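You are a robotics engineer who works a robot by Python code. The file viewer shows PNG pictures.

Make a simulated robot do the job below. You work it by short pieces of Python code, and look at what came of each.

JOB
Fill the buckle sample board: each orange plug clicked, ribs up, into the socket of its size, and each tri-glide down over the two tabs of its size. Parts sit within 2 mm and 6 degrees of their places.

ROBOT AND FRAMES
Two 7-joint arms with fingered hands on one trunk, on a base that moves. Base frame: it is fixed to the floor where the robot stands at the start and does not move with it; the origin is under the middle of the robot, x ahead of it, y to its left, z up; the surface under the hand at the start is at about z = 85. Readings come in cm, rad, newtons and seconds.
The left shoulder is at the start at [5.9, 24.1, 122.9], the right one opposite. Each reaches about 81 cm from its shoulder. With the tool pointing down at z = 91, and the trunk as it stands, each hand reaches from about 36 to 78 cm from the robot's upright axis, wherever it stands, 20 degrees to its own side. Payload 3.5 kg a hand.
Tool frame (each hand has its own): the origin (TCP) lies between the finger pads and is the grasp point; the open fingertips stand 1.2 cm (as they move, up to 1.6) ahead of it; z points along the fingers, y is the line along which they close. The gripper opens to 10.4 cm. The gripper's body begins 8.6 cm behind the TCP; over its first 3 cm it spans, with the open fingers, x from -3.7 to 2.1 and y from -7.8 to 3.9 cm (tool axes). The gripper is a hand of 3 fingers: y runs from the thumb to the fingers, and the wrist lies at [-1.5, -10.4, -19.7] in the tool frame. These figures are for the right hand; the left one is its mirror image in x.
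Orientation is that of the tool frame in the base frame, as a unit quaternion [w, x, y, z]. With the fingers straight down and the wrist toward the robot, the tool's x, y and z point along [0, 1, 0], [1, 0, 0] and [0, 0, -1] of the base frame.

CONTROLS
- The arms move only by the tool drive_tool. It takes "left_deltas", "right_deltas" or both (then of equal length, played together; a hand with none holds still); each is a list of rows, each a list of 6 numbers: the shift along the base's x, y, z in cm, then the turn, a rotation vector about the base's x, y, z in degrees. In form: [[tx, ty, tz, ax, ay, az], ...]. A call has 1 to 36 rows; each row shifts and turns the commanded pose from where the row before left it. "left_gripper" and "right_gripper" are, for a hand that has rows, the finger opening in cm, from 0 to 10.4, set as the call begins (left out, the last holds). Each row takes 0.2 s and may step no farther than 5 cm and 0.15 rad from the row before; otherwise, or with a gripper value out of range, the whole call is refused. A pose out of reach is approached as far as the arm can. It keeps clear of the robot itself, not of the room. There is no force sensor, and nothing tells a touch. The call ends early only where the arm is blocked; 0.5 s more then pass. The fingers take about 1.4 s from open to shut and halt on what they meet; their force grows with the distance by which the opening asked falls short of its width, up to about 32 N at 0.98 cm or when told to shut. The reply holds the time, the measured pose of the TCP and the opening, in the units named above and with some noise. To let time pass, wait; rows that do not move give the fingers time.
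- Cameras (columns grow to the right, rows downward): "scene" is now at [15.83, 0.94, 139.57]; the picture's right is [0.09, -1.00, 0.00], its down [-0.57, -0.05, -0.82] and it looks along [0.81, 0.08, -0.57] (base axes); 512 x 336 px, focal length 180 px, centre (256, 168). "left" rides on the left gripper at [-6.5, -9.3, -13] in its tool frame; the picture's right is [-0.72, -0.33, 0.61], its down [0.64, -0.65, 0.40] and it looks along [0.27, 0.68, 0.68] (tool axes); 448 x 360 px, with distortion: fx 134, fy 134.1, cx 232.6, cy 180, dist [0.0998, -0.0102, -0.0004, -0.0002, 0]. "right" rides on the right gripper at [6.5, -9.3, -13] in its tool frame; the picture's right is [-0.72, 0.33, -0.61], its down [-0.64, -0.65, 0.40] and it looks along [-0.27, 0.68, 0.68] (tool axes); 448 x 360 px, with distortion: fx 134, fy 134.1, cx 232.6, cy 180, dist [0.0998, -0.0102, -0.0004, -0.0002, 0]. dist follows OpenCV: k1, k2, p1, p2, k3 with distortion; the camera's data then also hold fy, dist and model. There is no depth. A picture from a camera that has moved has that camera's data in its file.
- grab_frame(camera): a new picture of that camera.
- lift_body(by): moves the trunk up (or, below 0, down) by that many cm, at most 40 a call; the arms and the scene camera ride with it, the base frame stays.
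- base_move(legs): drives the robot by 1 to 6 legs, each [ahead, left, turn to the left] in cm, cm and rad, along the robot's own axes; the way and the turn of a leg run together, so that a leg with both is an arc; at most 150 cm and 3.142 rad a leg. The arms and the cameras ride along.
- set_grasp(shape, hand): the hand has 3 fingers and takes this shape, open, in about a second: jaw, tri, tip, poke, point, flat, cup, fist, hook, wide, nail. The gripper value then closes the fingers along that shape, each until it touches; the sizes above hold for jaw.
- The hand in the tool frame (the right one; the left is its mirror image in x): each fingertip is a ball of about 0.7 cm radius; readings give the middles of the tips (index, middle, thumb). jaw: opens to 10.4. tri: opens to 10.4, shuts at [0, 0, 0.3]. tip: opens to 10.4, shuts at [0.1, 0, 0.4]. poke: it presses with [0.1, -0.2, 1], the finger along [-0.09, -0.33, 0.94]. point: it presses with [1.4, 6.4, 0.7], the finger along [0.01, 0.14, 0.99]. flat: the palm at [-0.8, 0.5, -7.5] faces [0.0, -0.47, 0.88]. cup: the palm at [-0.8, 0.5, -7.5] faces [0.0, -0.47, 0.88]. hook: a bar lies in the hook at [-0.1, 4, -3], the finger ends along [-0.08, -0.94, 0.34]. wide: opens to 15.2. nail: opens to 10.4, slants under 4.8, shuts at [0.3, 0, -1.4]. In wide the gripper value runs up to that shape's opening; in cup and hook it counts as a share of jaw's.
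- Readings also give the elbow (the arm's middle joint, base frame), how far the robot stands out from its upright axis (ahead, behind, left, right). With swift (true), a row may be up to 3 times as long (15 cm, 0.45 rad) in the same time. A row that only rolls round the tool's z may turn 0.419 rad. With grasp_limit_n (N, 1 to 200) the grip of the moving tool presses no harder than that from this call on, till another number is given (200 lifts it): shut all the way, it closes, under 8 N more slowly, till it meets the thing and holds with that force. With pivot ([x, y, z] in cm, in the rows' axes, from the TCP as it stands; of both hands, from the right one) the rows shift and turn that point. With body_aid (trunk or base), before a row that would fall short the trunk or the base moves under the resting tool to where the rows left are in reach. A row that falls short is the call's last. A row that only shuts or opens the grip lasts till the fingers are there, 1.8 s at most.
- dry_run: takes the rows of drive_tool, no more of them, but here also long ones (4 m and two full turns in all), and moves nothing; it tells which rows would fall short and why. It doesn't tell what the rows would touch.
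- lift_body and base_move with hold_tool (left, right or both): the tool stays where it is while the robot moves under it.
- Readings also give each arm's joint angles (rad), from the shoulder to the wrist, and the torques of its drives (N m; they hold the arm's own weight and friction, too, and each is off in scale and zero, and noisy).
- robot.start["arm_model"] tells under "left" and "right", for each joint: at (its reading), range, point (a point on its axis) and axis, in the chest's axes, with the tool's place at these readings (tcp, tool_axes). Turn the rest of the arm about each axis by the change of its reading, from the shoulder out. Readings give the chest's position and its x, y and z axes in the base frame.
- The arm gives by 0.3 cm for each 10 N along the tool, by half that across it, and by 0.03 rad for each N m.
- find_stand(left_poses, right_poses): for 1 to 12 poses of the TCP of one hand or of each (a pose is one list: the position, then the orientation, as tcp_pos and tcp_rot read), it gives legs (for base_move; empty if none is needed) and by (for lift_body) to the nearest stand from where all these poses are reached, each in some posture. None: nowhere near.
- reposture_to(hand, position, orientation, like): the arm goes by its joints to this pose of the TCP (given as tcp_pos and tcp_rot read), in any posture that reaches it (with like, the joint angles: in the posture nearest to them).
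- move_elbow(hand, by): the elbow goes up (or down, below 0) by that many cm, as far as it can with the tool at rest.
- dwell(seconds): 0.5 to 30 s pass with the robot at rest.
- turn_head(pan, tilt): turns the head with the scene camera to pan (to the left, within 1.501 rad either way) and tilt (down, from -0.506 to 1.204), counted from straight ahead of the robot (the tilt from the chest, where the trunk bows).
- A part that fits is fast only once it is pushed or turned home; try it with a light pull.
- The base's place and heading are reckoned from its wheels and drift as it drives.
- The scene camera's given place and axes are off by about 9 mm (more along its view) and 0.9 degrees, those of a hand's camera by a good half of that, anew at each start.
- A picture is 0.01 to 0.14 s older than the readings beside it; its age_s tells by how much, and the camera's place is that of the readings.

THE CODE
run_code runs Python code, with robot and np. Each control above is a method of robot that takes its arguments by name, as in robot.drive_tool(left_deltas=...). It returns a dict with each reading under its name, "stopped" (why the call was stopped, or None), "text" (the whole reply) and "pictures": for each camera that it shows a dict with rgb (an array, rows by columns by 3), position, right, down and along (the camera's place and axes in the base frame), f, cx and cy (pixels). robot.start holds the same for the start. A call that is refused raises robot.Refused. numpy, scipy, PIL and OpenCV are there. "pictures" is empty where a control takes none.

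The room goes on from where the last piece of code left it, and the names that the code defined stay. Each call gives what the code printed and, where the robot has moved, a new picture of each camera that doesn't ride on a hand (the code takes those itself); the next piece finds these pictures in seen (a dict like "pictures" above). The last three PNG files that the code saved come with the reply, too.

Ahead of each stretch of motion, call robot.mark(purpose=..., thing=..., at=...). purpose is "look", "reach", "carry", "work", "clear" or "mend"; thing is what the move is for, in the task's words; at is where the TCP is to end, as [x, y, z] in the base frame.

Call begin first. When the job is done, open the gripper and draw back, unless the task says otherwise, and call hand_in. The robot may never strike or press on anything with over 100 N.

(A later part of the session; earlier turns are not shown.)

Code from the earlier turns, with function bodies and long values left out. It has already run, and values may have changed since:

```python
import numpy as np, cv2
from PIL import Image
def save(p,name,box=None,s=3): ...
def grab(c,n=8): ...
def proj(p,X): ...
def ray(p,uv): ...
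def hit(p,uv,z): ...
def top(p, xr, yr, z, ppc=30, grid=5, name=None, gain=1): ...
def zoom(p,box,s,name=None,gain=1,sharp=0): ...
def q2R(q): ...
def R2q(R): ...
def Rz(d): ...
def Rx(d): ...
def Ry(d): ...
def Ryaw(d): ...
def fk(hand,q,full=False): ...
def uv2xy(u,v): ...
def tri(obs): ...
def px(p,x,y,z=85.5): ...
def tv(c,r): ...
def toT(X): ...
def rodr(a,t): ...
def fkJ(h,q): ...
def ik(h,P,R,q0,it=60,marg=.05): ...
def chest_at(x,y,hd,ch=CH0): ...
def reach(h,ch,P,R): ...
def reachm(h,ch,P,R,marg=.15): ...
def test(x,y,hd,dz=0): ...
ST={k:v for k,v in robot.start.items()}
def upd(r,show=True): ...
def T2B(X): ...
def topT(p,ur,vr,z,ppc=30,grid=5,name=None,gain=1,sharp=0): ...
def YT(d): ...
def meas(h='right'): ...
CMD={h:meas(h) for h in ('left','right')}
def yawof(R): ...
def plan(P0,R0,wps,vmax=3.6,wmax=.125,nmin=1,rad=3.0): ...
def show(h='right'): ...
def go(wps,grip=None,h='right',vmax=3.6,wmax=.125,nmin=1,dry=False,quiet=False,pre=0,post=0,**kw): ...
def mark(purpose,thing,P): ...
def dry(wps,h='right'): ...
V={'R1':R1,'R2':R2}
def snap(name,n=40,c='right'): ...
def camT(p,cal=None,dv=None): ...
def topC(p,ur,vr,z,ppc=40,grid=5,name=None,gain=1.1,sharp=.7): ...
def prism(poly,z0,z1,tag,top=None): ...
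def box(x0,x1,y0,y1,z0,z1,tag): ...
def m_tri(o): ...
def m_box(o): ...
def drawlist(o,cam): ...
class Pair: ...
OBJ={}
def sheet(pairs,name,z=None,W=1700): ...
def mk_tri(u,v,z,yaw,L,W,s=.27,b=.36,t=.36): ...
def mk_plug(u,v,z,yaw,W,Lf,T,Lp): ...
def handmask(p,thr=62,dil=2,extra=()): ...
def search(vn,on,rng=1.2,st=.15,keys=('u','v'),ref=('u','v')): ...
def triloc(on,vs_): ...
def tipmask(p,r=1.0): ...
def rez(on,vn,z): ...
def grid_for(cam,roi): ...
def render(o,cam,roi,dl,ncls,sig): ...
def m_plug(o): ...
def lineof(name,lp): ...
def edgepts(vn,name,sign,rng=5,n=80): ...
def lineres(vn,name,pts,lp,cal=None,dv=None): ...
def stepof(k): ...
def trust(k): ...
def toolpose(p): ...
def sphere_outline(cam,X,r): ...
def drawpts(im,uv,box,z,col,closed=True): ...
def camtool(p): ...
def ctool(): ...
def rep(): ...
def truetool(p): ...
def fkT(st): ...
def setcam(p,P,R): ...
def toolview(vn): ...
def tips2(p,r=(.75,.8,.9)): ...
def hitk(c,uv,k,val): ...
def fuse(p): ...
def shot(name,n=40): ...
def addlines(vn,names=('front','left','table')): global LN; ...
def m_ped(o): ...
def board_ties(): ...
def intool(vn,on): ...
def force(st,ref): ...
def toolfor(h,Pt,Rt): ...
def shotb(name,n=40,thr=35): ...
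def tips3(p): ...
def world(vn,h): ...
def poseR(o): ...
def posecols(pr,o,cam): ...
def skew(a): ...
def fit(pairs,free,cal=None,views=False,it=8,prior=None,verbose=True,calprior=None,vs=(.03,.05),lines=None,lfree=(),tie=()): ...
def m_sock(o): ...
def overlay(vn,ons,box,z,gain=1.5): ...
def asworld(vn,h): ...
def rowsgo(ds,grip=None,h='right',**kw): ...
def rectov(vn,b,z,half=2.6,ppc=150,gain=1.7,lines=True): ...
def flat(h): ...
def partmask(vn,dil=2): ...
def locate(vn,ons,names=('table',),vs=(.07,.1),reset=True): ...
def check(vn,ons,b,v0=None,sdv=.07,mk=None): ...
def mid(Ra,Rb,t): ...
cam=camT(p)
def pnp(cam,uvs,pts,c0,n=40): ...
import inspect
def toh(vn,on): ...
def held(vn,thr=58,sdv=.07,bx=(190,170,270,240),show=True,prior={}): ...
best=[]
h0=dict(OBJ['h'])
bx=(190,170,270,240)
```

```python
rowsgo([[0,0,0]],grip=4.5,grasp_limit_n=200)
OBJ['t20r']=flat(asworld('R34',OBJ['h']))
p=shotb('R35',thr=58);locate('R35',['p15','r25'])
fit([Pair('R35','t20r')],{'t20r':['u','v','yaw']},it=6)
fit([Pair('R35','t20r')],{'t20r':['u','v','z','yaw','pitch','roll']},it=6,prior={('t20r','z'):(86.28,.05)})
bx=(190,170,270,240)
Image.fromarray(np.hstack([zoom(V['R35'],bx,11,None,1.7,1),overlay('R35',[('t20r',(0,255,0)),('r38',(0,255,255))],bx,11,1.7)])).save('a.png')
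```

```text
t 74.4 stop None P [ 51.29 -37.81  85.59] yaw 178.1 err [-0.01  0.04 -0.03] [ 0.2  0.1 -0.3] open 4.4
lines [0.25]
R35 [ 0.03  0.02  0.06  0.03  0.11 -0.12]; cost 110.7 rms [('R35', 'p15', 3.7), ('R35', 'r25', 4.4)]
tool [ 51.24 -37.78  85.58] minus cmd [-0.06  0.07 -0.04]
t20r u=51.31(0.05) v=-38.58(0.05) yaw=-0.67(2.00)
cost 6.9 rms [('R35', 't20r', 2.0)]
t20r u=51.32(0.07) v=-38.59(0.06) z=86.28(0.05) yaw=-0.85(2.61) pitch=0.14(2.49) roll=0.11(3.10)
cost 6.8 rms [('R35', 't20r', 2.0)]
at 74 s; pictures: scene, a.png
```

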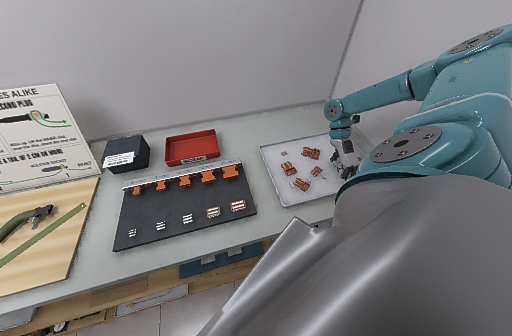

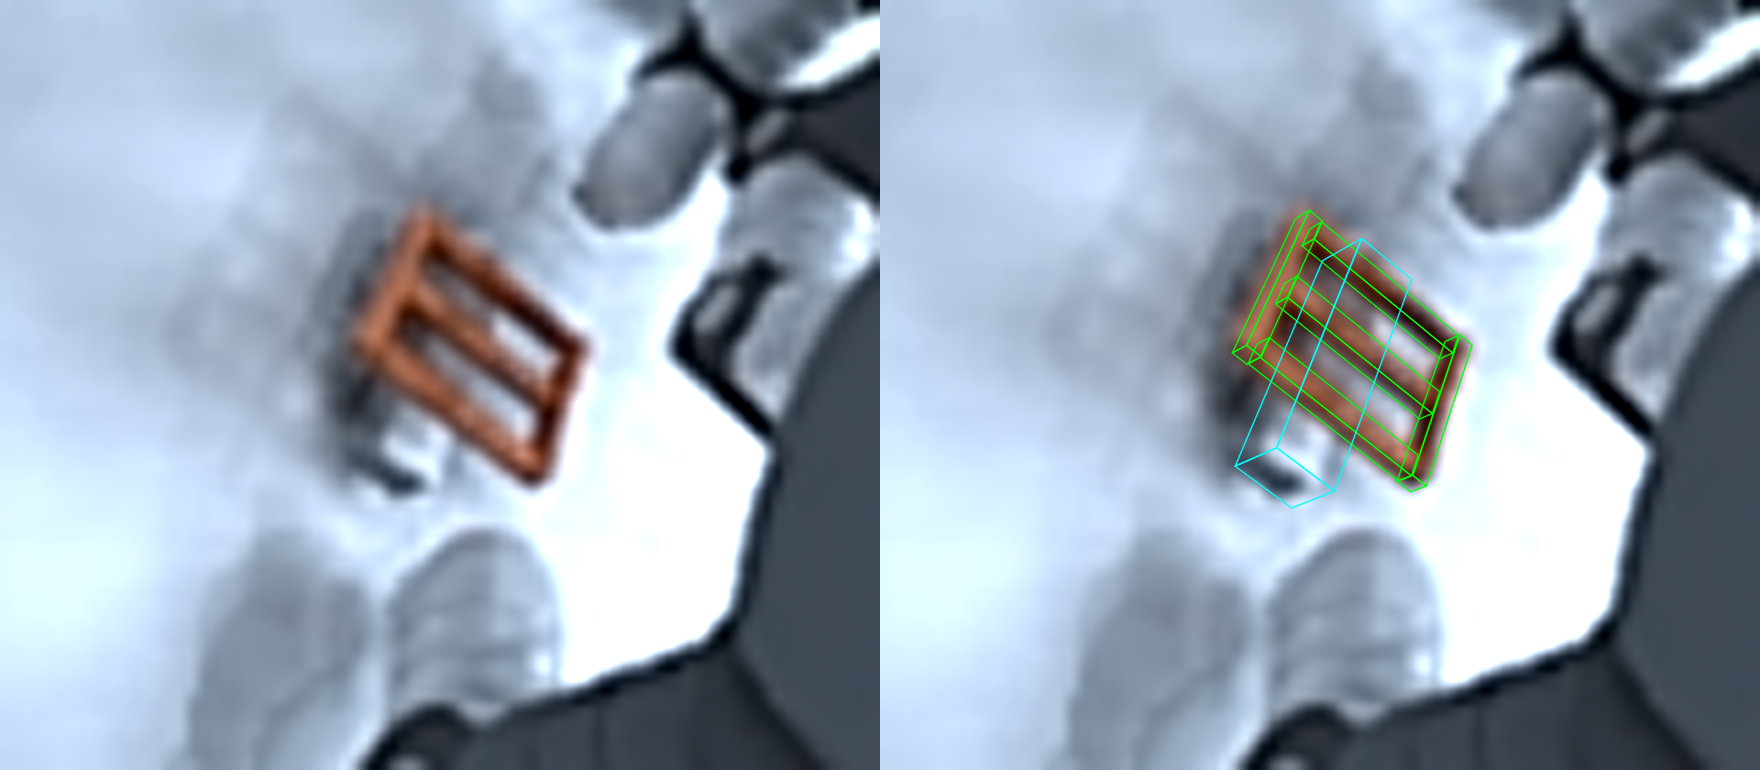

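```python
mark('reach','20 mm tri-glide',(51.53,-38.52,84.88))
go([((51.4,-38.35,85.65),YT(150)),((51.53,-38.52,85.3),YT(110)),((51.53,-38.52,84.88),YT(89.4))],wmax=.14)
p=shotb('R36',thr=58);locate('R36',['t20r','p20','p32'])
print(intool('R36','t20r'),ST['right_fingertips'])
bx=(190,170,270,240)
Image.fromarray(np.hstack([zoom(V['R36'],bx,11,None,1.7,1),overlay('R36',[('t20r',(0,255,0)),('r38',(0,255,255))],bx,11,1.7)])).save('a.png')
```

```text
t 77.4 stop None P [ 51.55 -38.39  84.7 ] yaw 89.3 err [ 0.02  0.13 -0.18] [-0.1  0.1 -0.1] open 4.51
lines [0.08]
R36 [-0.05 -0.06  0.02  0.02 -0.03  0.01]; cost 43.5 rms [('R36', 't20r', 2.2), ('R36', 'p20', 4.7), ('R36', 'p32', 4.0)]
tool [ 51.52 -38.37  84.78] minus cmd [-0.01  0.15 -0.1 ]
[ 0.19879868 -0.22209829 -1.49584257] [[0.13, 2.88, -1.39], [-0.94, -0.4, -4.68], [0.14, -3.09, -1.47]]
at 77 s; pictures: scene, a.png
```

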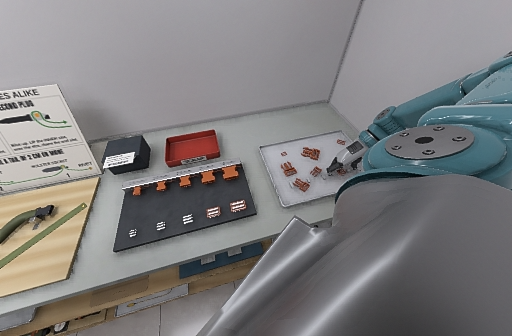

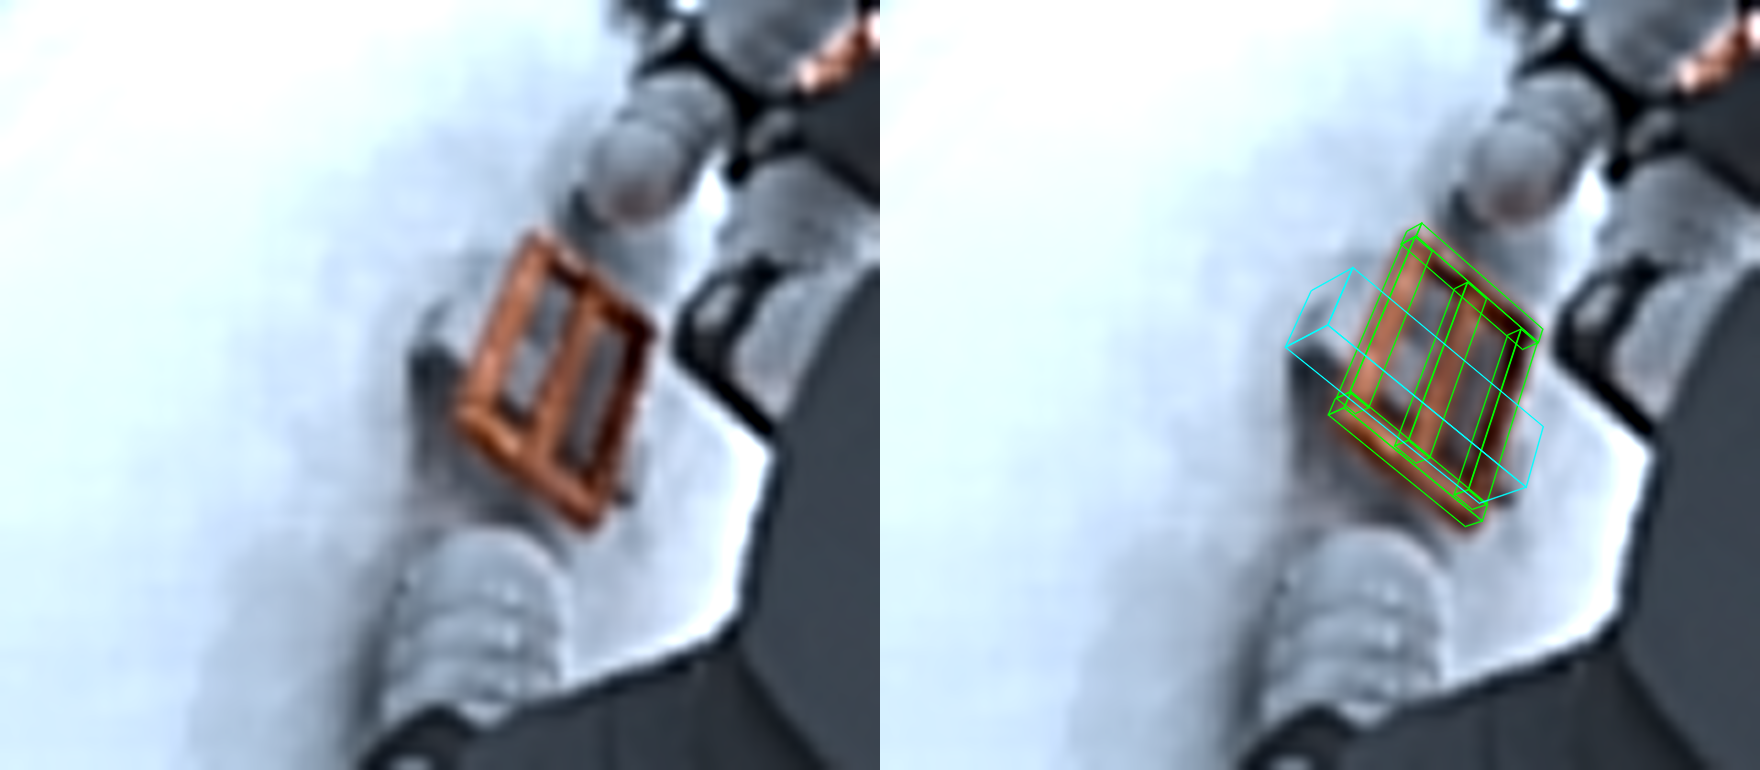

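```python
rowsgo([[0,-.1,.1],[0,0,0]],grip=3.4)
rowsgo([[0,0,0]],grip=0,grasp_limit_n=5)
print(ST['right_fingertips'])
OBJ['h']=toh('R36','t20r');OBJ['h']['z']-=.1;OBJ['h']['v']+=.1
held('R37')
```

```text
t 78.3 stop None P [ 51.54 -38.58  84.94] yaw 89.3 err [ 0.01  0.04 -0.04] [ 0.   0.  -0.1] open 3.52
t 79.4 stop None P [ 51.53 -38.58  84.94] yaw 89.3 err [-0.    0.04 -0.04] [ 0.   0.  -0.1] open 2.23
[[0.28, 1.79, -1.37], [-0.93, -0.37, -4.96], [0.26, -1.99, -1.47]]
h u=-0.20(0.09) v=-0.10(0.07) z=1.43(0.15) yaw=-3.62(2.63) pitch=-0.02(4.92) roll=-5.35(4.69)
cost 5.4 rms [('R37h', 'h', 2.1)]
at 79 s; pictures: scene, a.png
```

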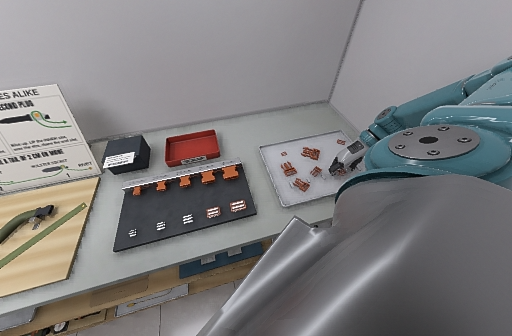

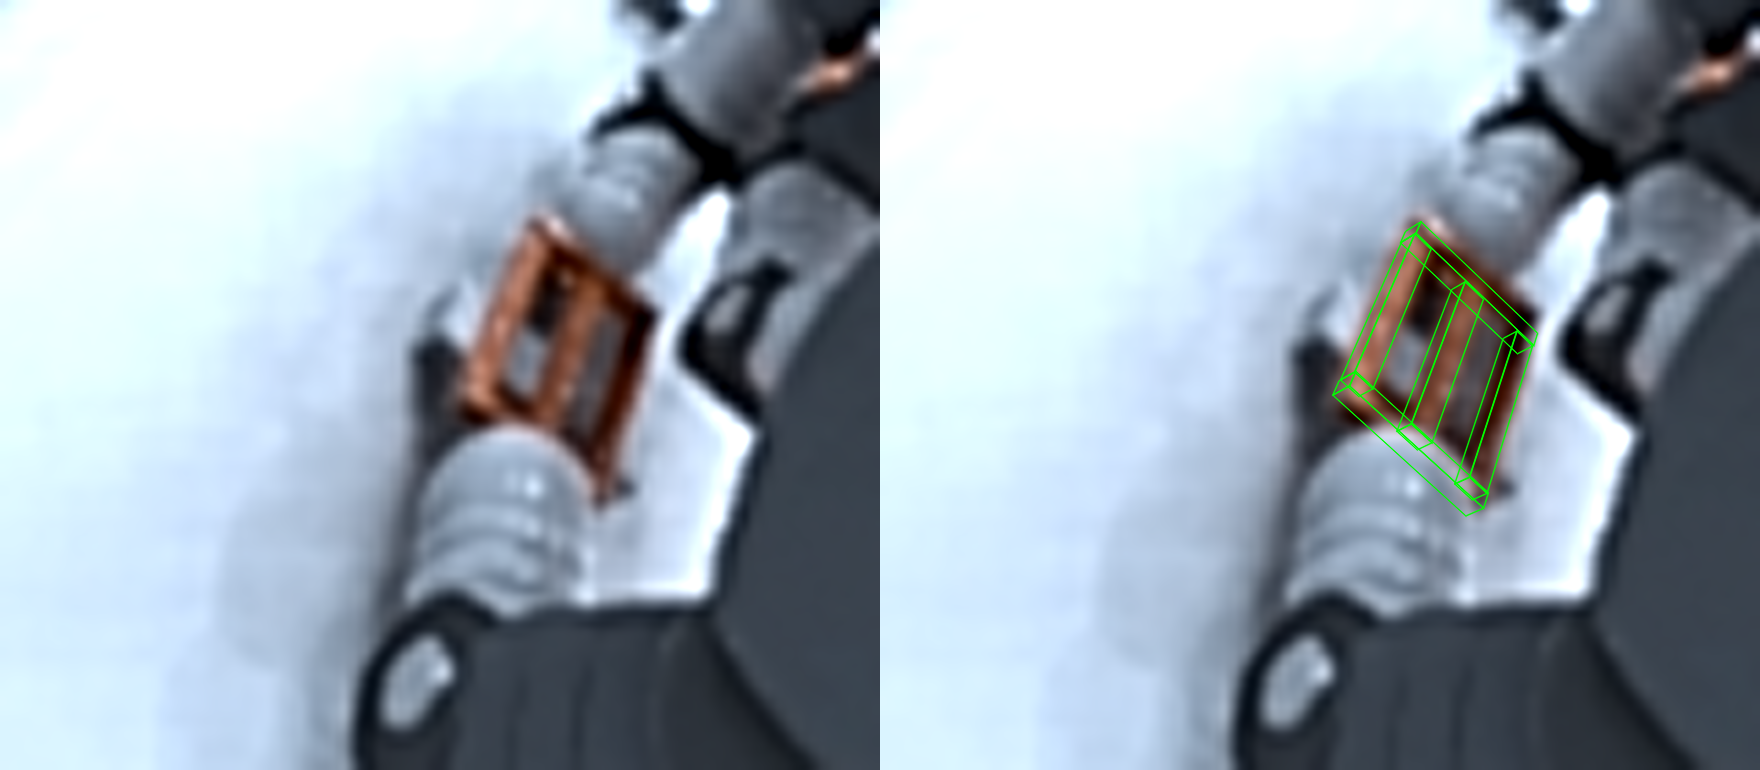

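```python
mark('carry','20 mm tri-glide',(48.35,22.3,85.95))
Rb=YT(89.72+1)
go([((51.5,-38.4,86.9),YT(89.4)),((51.0,-33,88.9),YT(89.4)),((48.6,16,88.9),Rb),((48.35,22.3,87.4),Rb)],vmax=4.0)
print(ST['right_fingertips'])
X,Rw,e=check('R38',['b20','b15','s20','s15'],'b20')
```

```text
t 83.4 stop None P [48.3  22.07 87.38] yaw 90.7 err [-0.05 -0.23 -0.02] [-0.2  0.3  0. ] open 2.11
[[0.31, 1.73, -1.29], [-0.85, -0.25, -5.69], [0.26, -1.99, -1.47]]
lines [0.14]
R38 [ 0.02 -0.01  0.03 -0.04  0.03  0.02]; cost 62.0 rms [('R38', 'b20', 5.6), ('R38', 'b15', 5.7), ('R38', 's20', 4.2), ('R38', 's15', 4.2)]
tool [48.33 22.04 87.35] minus cmd [-0.02 -0.26 -0.05]
h u=-0.31(0.06) v=-0.13(0.07) z=1.61(0.11) yaw=0.30(1.95) pitch=-0.63(3.13) roll=-3.24(2.95)
cost 7.4 rms [('R38h', 'h', 2.4)]
part [48.03 21.91 88.96] [ 0.9 -0.4 -3.4] minus target [-0.13 -0.31  1.77]
at 83 s; pictures: scene, a.png
```

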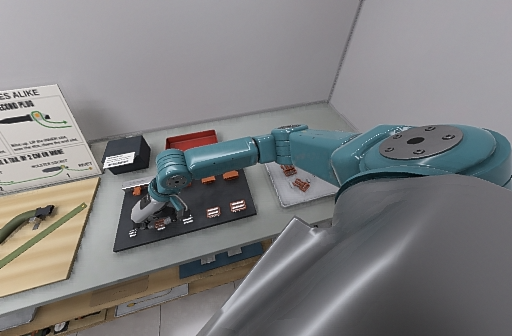

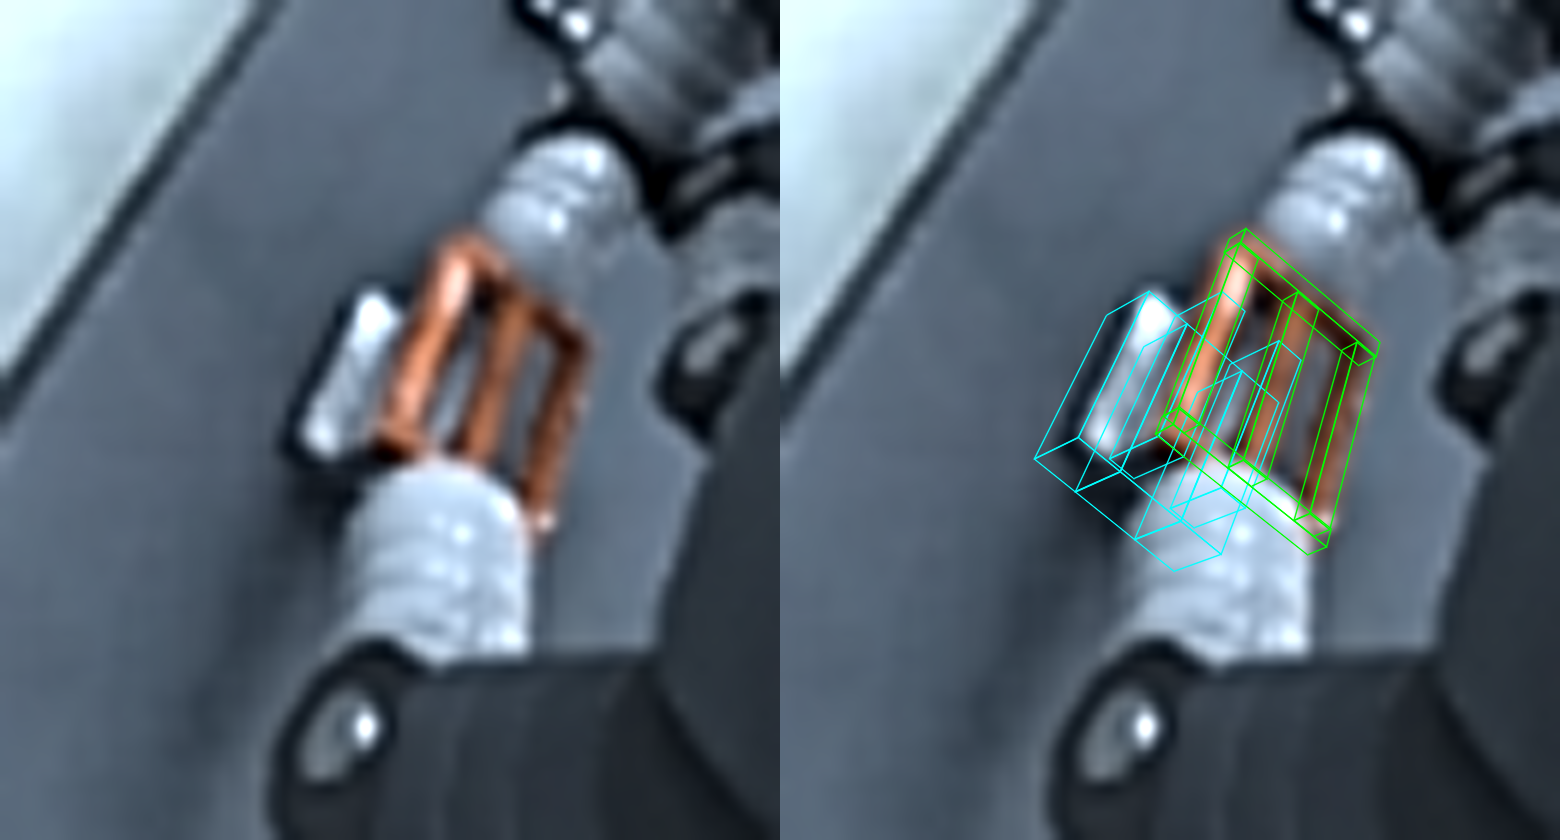

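```python
rowsgo([[.06,.1,-.3,0,0,-.5],[.05,.08,-.3,0,0,-.5]])
print(ST['right_fingertips'])
X,Rw,e=check('R39',['b20','b15','s20','s15'],'b20')
```

```text
t 84.2 stop None P [48.4  22.27 86.81] yaw 89.8 err [-0.06 -0.21  0.01] [0.  0.1 0.1] open 2.11
[[0.31, 1.73, -1.29], [-0.85, -0.25, -5.69], [0.26, -1.99, -1.47]]
lines [0.15]
R39 [ 0.03 -0.    0.06 -0.04  0.05  0.  ]; cost 66.1 rms [('R39', 'b20', 5.5), ('R39', 'b15', 6.2), ('R39', 's20', 4.3), ('R39', 's15', 3.5)]
tool [48.41 22.26 86.71] minus cmd [-0.05 -0.22 -0.09]
h u=-0.34(0.09) v=-0.14(0.07) z=1.69(0.13) yaw=0.21(2.27) pitch=-0.45(3.75) roll=-3.10(3.73)
cost 8.9 rms [('R39h', 'h', 2.6)]
part [48.07 22.13 88.39] [ 0.  -0.4 -3. ] minus target [-0.09 -0.1   1.2 ]
at 84 s; pictures: scene, a.png
```

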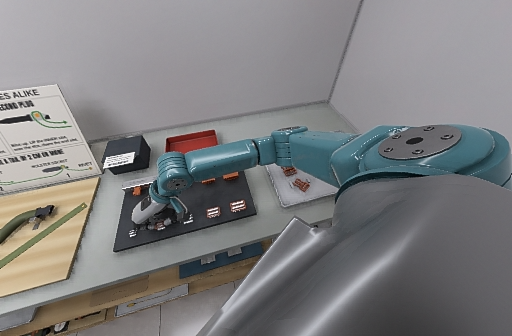

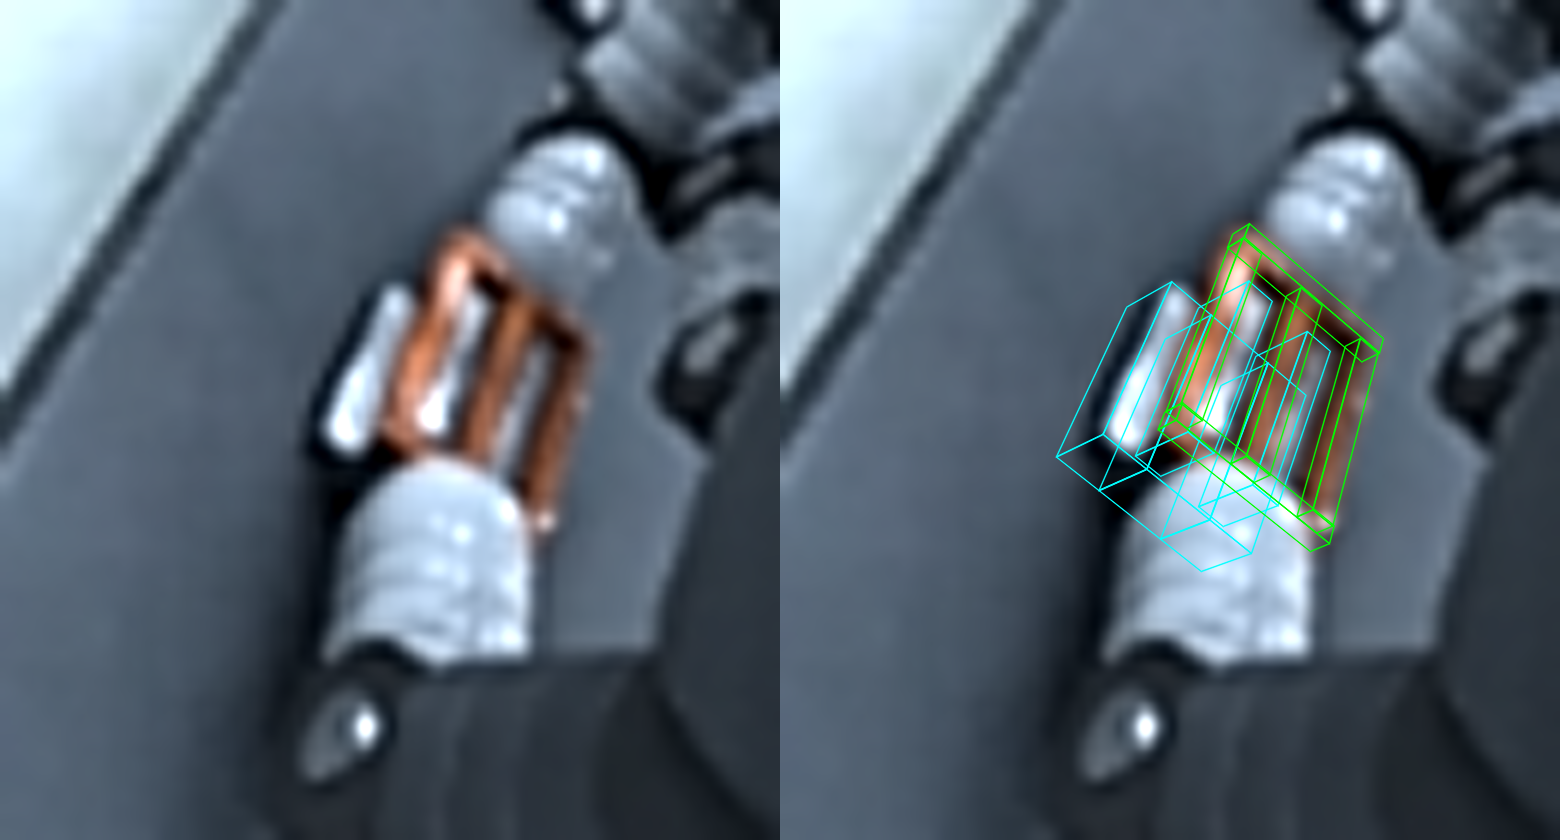

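```python
rowsgo([[.07,.08,-.15],[0,0,-.35],[0,0,-.3]])
print(ST['right_fingertips'],force(ST,V['R39']['st']))
X,Rw,e=check('R40',['b20','b15','s20','s15'],'b20')
```

```text
t 85.1 stop None P [48.58 22.4  86.18] yaw 89.8 err [ 0.05 -0.16  0.18] [0.  0.2 0.1] open 2.1
[[0.32, 1.7, -1.28], [-0.85, -0.25, -5.69], [0.3, -1.98, -1.57]] [-1.5 -3.2  2. ]
lines [0.12]
R40 [-0.    0.01  0.04 -0.06  0.02  0.  ]; cost 67.6 rms [('R40', 'b20', 5.5), ('R40', 'b15', 6.5), ('R40', 's20', 4.3), ('R40', 's15', 1.4)]
tool [48.55 22.38 86.15] minus cmd [ 0.02 -0.18  0.15]
h u=-0.41(0.11) v=-0.14(0.07) z=1.59(0.16) yaw=-0.33(4.15) pitch=3.61(4.74) roll=-6.05(5.98)
cost 13.4 rms [('R40h', 'h', 3.5)]
part [48.14 22.24 87.74] [-0.5  3.7 -6. ] minus target [-0.01  0.01  0.55]
at 85 s; pictures: scene, a.png
```

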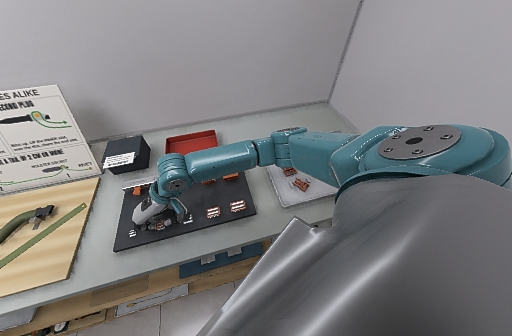

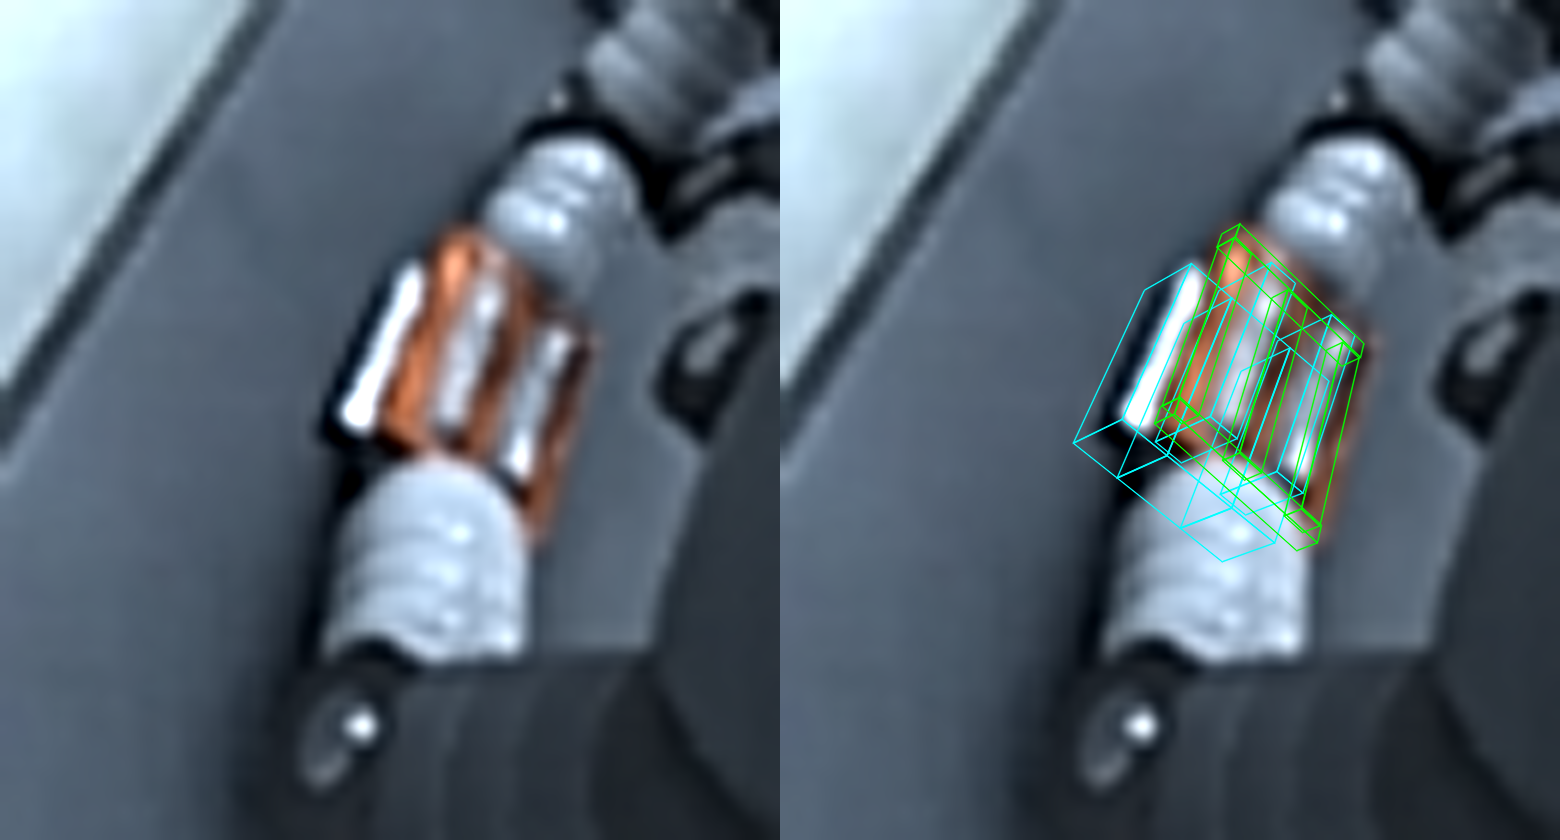

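```python
mark('clear','20 mm tri-glide',(48.5,22.5,88.5))
rowsgo([[0,0,0]],grip=4.0,grasp_limit_n=200)
p=shotb('R41');locate('R41',['b15','s20','s15'])
b=OBJ['b20'];OBJ['t20s']=dict(OBJ['t20r'],u=b['u'],v=b['v'],z=87.3,yaw=-.3,pitch=0,roll=0)
bx=(200,170,265,240)
Image.fromarray(np.hstack([zoom(V['R41'],bx,12,None,1.7,1),overlay('R41',[('t20s',(0,255,0))],bx,12,1.7)])).save('a.png')
```

```text
t 86.6 stop None P [48.45 22.51 85.98] yaw 89.8 err [-0.08 -0.05 -0.02] [0.  0.2 0.1] open 4.06
lines [0.08]
R41 [ 0.05 -0.04 -0.02 -0.    0.05 -0.02]; cost 48.9 rms [('R41', 'b15', 5.3), ('R41', 's20', 4.4), ('R41', 's15', 1.1)]
tool [48.58 22.51 86.02] minus cmd [ 0.05 -0.05  0.02]
at 87 s; pictures: scene, a.png
```

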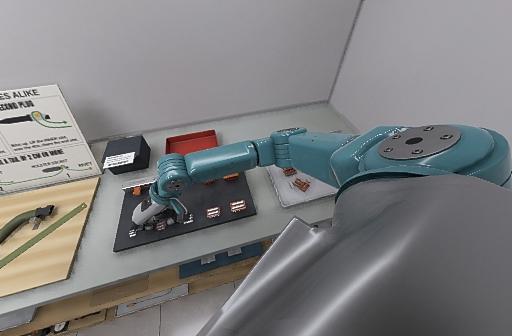

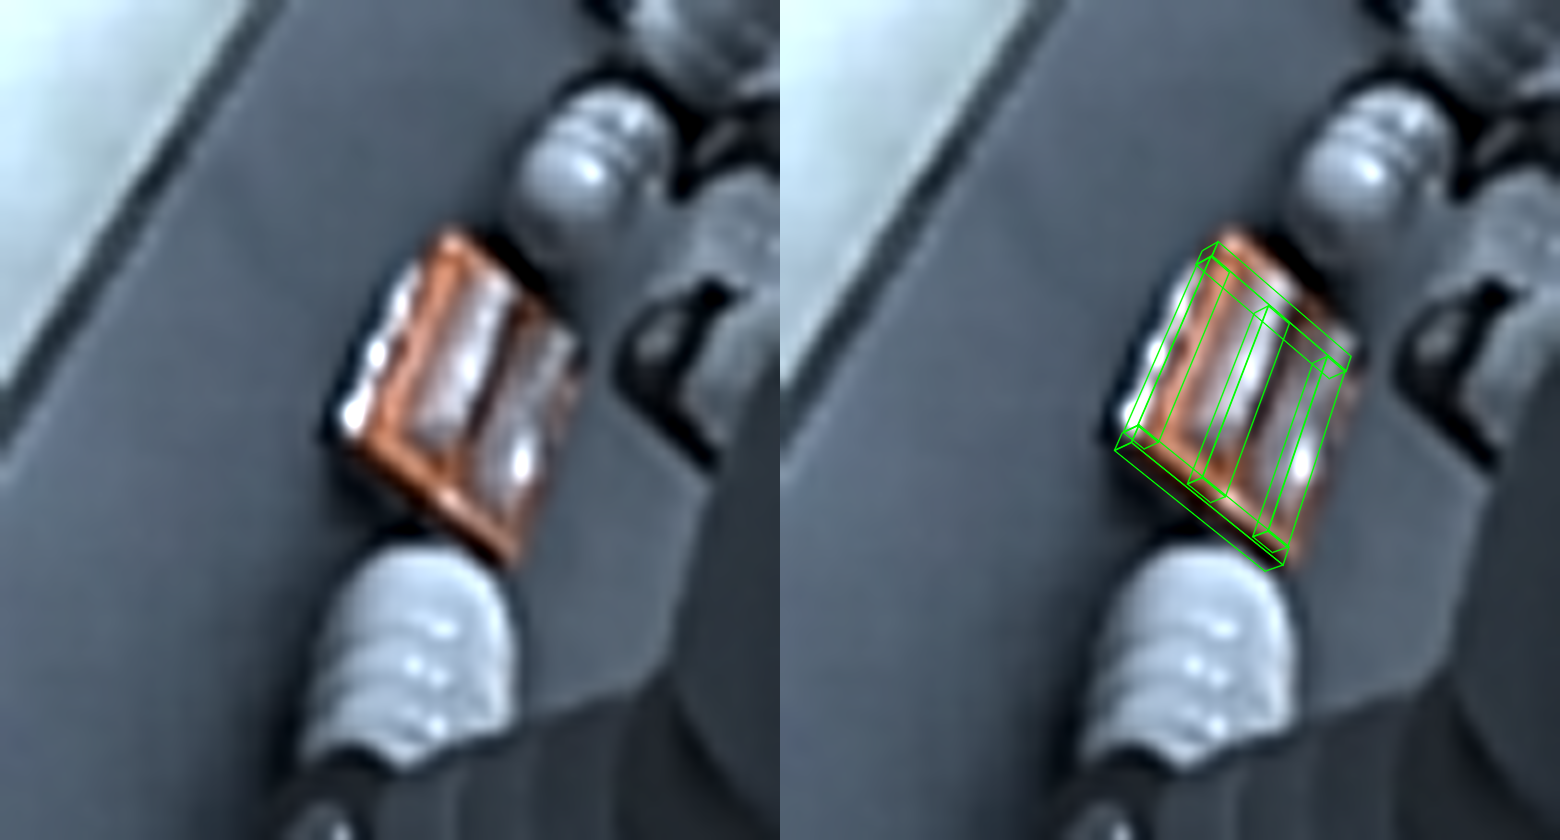

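```python
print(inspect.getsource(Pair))
print(OBJ['b20'])
cam=camT(V['R41']);X=np.array([b['u'],b['v'],87.3])
for d in np.eye(3): print(proj(cam,X+.1*d)-proj(cam,X))
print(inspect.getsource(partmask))
```

```text
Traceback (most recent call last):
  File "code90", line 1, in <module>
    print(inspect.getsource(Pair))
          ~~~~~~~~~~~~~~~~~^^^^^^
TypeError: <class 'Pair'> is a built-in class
at 87 s; pictures: none, as the robot has not moved
```

```python
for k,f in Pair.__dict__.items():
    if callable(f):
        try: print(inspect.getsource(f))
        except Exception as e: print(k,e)
print(OBJ['b20'])
cam=camT(V['R41']);X=np.array([b['u'],b['v'],87.3])
for d in np.eye(3): print(proj(cam,X+.1*d)-proj(cam,X))
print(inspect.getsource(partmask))
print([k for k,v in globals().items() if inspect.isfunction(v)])
```

```text
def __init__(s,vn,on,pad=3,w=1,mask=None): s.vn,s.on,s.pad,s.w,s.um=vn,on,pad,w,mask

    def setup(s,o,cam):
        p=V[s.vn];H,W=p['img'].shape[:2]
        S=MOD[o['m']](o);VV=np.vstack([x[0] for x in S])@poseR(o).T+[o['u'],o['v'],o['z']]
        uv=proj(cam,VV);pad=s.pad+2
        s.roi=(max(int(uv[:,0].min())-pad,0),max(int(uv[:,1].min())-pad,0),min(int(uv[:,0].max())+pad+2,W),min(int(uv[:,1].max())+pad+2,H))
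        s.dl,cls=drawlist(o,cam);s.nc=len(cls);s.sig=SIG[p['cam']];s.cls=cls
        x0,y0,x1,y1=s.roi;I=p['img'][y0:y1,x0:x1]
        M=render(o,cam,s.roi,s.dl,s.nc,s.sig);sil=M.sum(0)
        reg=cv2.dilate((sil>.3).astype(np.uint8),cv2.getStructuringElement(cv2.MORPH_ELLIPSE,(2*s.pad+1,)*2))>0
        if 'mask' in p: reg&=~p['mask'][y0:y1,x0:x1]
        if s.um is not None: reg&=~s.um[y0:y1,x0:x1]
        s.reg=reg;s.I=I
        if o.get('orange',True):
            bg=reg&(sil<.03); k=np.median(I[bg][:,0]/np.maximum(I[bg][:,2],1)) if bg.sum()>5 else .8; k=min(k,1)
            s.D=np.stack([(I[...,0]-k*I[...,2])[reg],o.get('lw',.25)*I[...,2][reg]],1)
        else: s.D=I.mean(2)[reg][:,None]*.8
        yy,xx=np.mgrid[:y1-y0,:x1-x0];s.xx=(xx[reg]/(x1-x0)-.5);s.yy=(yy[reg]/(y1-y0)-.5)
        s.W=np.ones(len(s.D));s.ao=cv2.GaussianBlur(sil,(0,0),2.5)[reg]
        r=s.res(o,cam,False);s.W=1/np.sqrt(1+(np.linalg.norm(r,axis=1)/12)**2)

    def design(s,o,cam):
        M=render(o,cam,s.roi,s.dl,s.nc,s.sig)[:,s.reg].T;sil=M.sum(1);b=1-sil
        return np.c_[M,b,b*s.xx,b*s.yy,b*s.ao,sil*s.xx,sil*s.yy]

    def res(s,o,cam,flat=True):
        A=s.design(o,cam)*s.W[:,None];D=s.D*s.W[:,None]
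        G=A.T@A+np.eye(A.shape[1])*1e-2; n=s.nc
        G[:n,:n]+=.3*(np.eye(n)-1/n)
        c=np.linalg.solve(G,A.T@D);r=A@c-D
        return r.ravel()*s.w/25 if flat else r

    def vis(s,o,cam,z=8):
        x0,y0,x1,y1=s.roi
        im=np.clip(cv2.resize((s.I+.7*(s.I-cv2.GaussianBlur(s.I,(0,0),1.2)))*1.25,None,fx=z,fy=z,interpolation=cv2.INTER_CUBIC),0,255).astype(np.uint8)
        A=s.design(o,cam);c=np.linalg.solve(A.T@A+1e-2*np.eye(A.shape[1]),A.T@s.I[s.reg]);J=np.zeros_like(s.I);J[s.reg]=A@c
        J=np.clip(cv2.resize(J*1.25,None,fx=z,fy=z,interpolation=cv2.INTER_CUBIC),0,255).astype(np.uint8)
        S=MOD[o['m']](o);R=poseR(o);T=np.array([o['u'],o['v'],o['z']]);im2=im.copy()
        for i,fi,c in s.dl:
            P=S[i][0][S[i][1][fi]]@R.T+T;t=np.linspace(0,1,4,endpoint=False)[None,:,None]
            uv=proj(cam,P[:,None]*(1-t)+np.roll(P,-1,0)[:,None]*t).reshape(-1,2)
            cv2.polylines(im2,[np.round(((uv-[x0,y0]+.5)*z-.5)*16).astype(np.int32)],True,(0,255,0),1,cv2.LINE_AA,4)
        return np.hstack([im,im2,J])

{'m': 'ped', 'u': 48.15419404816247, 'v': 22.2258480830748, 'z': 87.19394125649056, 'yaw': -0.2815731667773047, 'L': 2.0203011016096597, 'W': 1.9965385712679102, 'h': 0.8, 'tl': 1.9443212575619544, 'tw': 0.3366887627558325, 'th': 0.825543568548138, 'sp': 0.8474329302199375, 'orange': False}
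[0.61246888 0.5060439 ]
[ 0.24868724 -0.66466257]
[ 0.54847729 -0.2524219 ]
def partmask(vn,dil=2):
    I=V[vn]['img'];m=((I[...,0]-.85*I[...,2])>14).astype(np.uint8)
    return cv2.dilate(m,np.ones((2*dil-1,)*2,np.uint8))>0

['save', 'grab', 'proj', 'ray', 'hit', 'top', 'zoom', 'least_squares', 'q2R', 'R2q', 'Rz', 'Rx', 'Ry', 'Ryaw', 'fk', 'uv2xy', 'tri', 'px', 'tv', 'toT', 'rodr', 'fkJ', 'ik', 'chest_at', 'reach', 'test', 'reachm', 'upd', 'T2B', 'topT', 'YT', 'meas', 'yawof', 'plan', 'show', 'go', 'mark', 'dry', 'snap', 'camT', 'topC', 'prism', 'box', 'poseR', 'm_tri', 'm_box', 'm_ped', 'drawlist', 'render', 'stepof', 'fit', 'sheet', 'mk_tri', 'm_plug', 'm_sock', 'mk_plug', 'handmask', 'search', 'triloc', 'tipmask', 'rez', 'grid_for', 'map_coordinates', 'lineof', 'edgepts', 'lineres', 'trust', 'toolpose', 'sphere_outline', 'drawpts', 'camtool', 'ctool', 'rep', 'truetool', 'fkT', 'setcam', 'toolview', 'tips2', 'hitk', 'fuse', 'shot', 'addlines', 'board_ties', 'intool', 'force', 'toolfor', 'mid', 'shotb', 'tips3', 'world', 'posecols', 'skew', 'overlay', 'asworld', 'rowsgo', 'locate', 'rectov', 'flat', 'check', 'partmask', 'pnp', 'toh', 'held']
at 87 s; pictures: none, as the robot has not moved
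```

```python
def tabmask(vn,bn):
    o=OBJ[bn];cam=camT(V[vn]);m=np.zeros((360*4,448*4),np.uint8)
    for s in(-1,1):
        c=np.array([[s*o['sp']/2+a*o['tw']/2,bb*o['tl']/2,z] for a in(-1,1) for bb in(-1,1) for z in(.25,o['th'])])@poseR(o).T+[o['u'],o['v'],o['z']]
        cv2.fillConvexPoly(m,cv2.convexHull(np.round((proj(cam,c)+.5)*4-.5).astype(np.int32)),255)
    return cv2.resize(m,(448,360),interpolation=cv2.INTER_AREA)>40
def seated(vn,tn,bn,free=('u','v','z','yaw','pitch','roll'),z=12,name='a.png'):
    b=OBJ[bn];pr=Pair(vn,tn,mask=tabmask(vn,bn))
    fit([pr],{tn:['u','v']},it=4,verbose=False)
    fit([pr],{tn:list(free)},it=8,prior={(tn,'u'):(b['u'],.12),(tn,'v'):(b['v'],.12),(tn,'z'):(87.33,.3)})
    o=OBJ[tn];print(np.round([o['u']-b['u'],o['v']-b['v'],o['z']-b['z']],2));sheet([pr],name,z=z)
seated('R41','t20s','b20')
```

```text
t20s u=48.14(0.08) v=22.24(0.10) z=87.38(0.13) yaw=1.30(3.05) pitch=8.63(5.19) roll=-0.28(3.23)
cost 8.1 rms [('R41', 't20s', 2.8)]
[-0.01  0.02  0.19]
at 87 s; pictures: a.png
```

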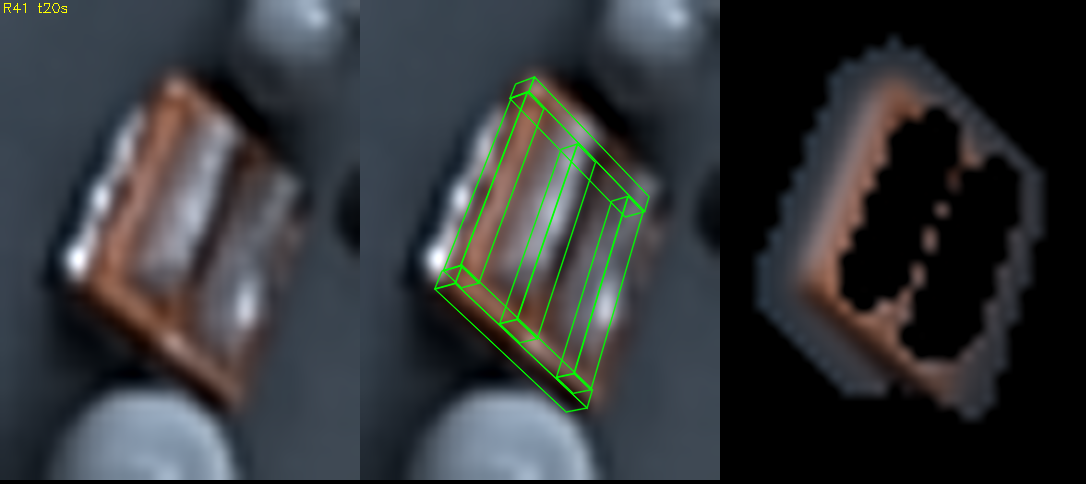

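```python
def pinch(o,yaw,z,px=.24,py=-.08):
    R=YT(yaw);P=np.array([o['u'],o['v'],0])-R@np.array([px,py,0]);P[2]=z;return P,R
P,R=pinch(OBJ['t25'],OBJ['t25']['yaw']+180,86.4);print(P)
wp=[((49.5,17,90.5),YT(90)),((62,-40,90.5),YT(134)),(P,R)]
dry([((48.5,22.5,88.5),CMD['right'][1])]+wp+[((51.5,-38.4,85.6),YT(180))])
```

```text
[ 65.64619199 -47.57465464  86.4       ]
right hand would fall short: row 4, 5 (row 4: the arm is stretched; short by 4.3 cm and 0.035 rad; another posture of the arm reaches the last pose; with body_aid the robot looks for a place from which the rows are in reach)
right fingertips at the last pose, as now bent (base frame): [[58.5, -21.1, 87.0], [61.0, -19.2, 90.4], [63.7, -19.3, 87.1]]
at 87 s; pictures: scene
```

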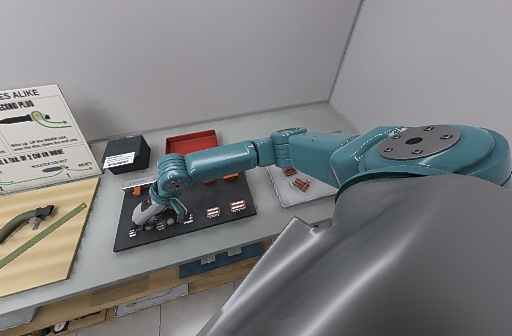

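```python
print([ (k,np.round(toT(V[k]['st']['right_elbow']),1)) for k in ['R30','R36','R41']] if 'right_elbow' in ST else ST.keys())
for yw,ye in ((-42.25,0),(47.75,90)):
    P,R=pinch(OBJ['t25'],yw,84.8)
    wp=[((49.5,17,90.5),YT(90)),((56,-15,90.5),YT((yw+90)/2)),((62,-40,90.5),YT(yw+5)),(P,R)]
    dry([((48.5,22.5,88.5),CMD['right'][1])]+wp+[((51.5,-38.4,85.6),YT(ye)),((51.5,-38.4,84.9),YT(90))])
```

```text
[('R30', array([ 42.2, -43. , 124.1])), ('R36', array([ 35.8, -45.3, 126.7])), ('R41', array([ 50.9, -16.3, 105.2]))]
every row is in reach
right fingertips at the last pose, as now bent (base frame): [[60.1, -17.6, 86.3], [62.0, -20.1, 89.7], [61.8, -22.8, 86.4]]
every row is in reach
right fingertips at the last pose, as now bent (base frame): [[60.1, -17.6, 86.3], [62.0, -20.1, 89.7], [61.8, -22.8, 86.4]]
at 87 s; pictures: scene
```

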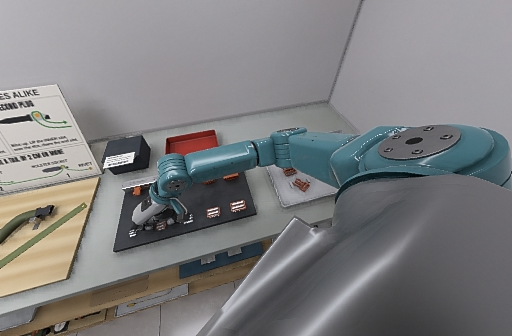

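```python
cam=camT(V['R30'])
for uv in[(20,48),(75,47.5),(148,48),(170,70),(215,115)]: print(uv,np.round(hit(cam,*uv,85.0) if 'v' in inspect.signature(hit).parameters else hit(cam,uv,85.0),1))
print(list(V.keys()))
for k in V:
    if k[-1]!='h' and 'cmd' in V[k]: print(k,np.round(V[k]['cmd'][0],1),round(yawof(V[k]['cmd'][1])))
```

```text
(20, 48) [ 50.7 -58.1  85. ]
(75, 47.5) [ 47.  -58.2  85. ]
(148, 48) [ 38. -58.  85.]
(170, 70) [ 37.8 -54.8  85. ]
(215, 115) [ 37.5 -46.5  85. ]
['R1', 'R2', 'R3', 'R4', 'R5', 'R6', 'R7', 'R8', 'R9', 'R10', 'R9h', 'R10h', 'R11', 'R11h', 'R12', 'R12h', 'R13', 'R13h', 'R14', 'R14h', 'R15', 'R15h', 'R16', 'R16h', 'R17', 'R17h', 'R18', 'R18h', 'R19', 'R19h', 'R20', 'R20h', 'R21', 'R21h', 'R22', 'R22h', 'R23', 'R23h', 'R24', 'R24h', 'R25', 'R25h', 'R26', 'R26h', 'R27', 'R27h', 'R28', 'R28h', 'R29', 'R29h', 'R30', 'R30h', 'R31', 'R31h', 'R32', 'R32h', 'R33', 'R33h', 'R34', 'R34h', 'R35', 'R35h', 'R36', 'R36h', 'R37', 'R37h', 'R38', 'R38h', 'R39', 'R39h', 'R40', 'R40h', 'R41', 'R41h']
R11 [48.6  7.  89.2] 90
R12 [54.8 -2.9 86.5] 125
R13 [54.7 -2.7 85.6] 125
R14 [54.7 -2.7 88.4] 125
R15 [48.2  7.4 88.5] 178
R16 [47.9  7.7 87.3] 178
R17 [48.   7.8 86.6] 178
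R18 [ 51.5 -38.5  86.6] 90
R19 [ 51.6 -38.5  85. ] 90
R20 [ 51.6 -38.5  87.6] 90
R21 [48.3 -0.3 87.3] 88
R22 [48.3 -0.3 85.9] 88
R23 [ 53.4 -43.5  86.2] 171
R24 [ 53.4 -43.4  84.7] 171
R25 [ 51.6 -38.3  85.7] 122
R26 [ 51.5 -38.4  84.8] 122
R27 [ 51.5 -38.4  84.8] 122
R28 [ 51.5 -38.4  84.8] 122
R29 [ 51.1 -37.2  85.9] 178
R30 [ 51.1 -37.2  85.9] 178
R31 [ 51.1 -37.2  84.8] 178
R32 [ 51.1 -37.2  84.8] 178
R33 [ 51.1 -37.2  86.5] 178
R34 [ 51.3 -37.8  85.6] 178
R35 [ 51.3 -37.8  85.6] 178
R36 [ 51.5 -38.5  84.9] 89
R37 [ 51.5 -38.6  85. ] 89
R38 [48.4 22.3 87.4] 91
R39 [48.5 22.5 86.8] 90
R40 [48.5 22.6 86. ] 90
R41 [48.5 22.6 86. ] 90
at 87 s; pictures: none, as the robot has not moved
```

```python
ims=[]
for vn in ['R23','R30']:
    im=topC(V[vn],(58,72),(-56,-42),85.5,60,grid=1,gain=1.3);ims.append(np.array(im))
Image.fromarray(np.hstack(ims)).save('a.png')
for k in ['R1','R2','R3','R4','R5','R6','R7','R8','R9','R10']: print(k,np.round(camT(V[k])['position'],1),np.round(camT(V[k])['along'],2))
```

```text
R1 [ 50.5  10.4 124.1] [ 0.72  0.14 -0.68]
R2 [ 48.8 -22.1 105.6] [ 0.38  0.63 -0.68]
R3 [ 50.9 -34.1 104.5] [ 0.29  0.67 -0.68]
R4 [ 64.1 -51.9 101.6] [-0.37  0.63 -0.68]
R5 [ 62.4 -51.8  98.6] [-0.29  0.67 -0.68]
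R6 [ 62.5 -51.7  97.7] [-0.29  0.67 -0.68]
R7 [ 62.5 -51.7  97.4] [-0.28  0.67 -0.68]
R8 [ 62.5 -51.8  97.5] [-0.28  0.67 -0.68]
R9 [ 62.5 -51.7  97.3] [-0.29  0.67 -0.68]
R10 [ 62.5 -51.6 100.6] [-0.29  0.67 -0.68]
at 87 s; pictures: a.png
```

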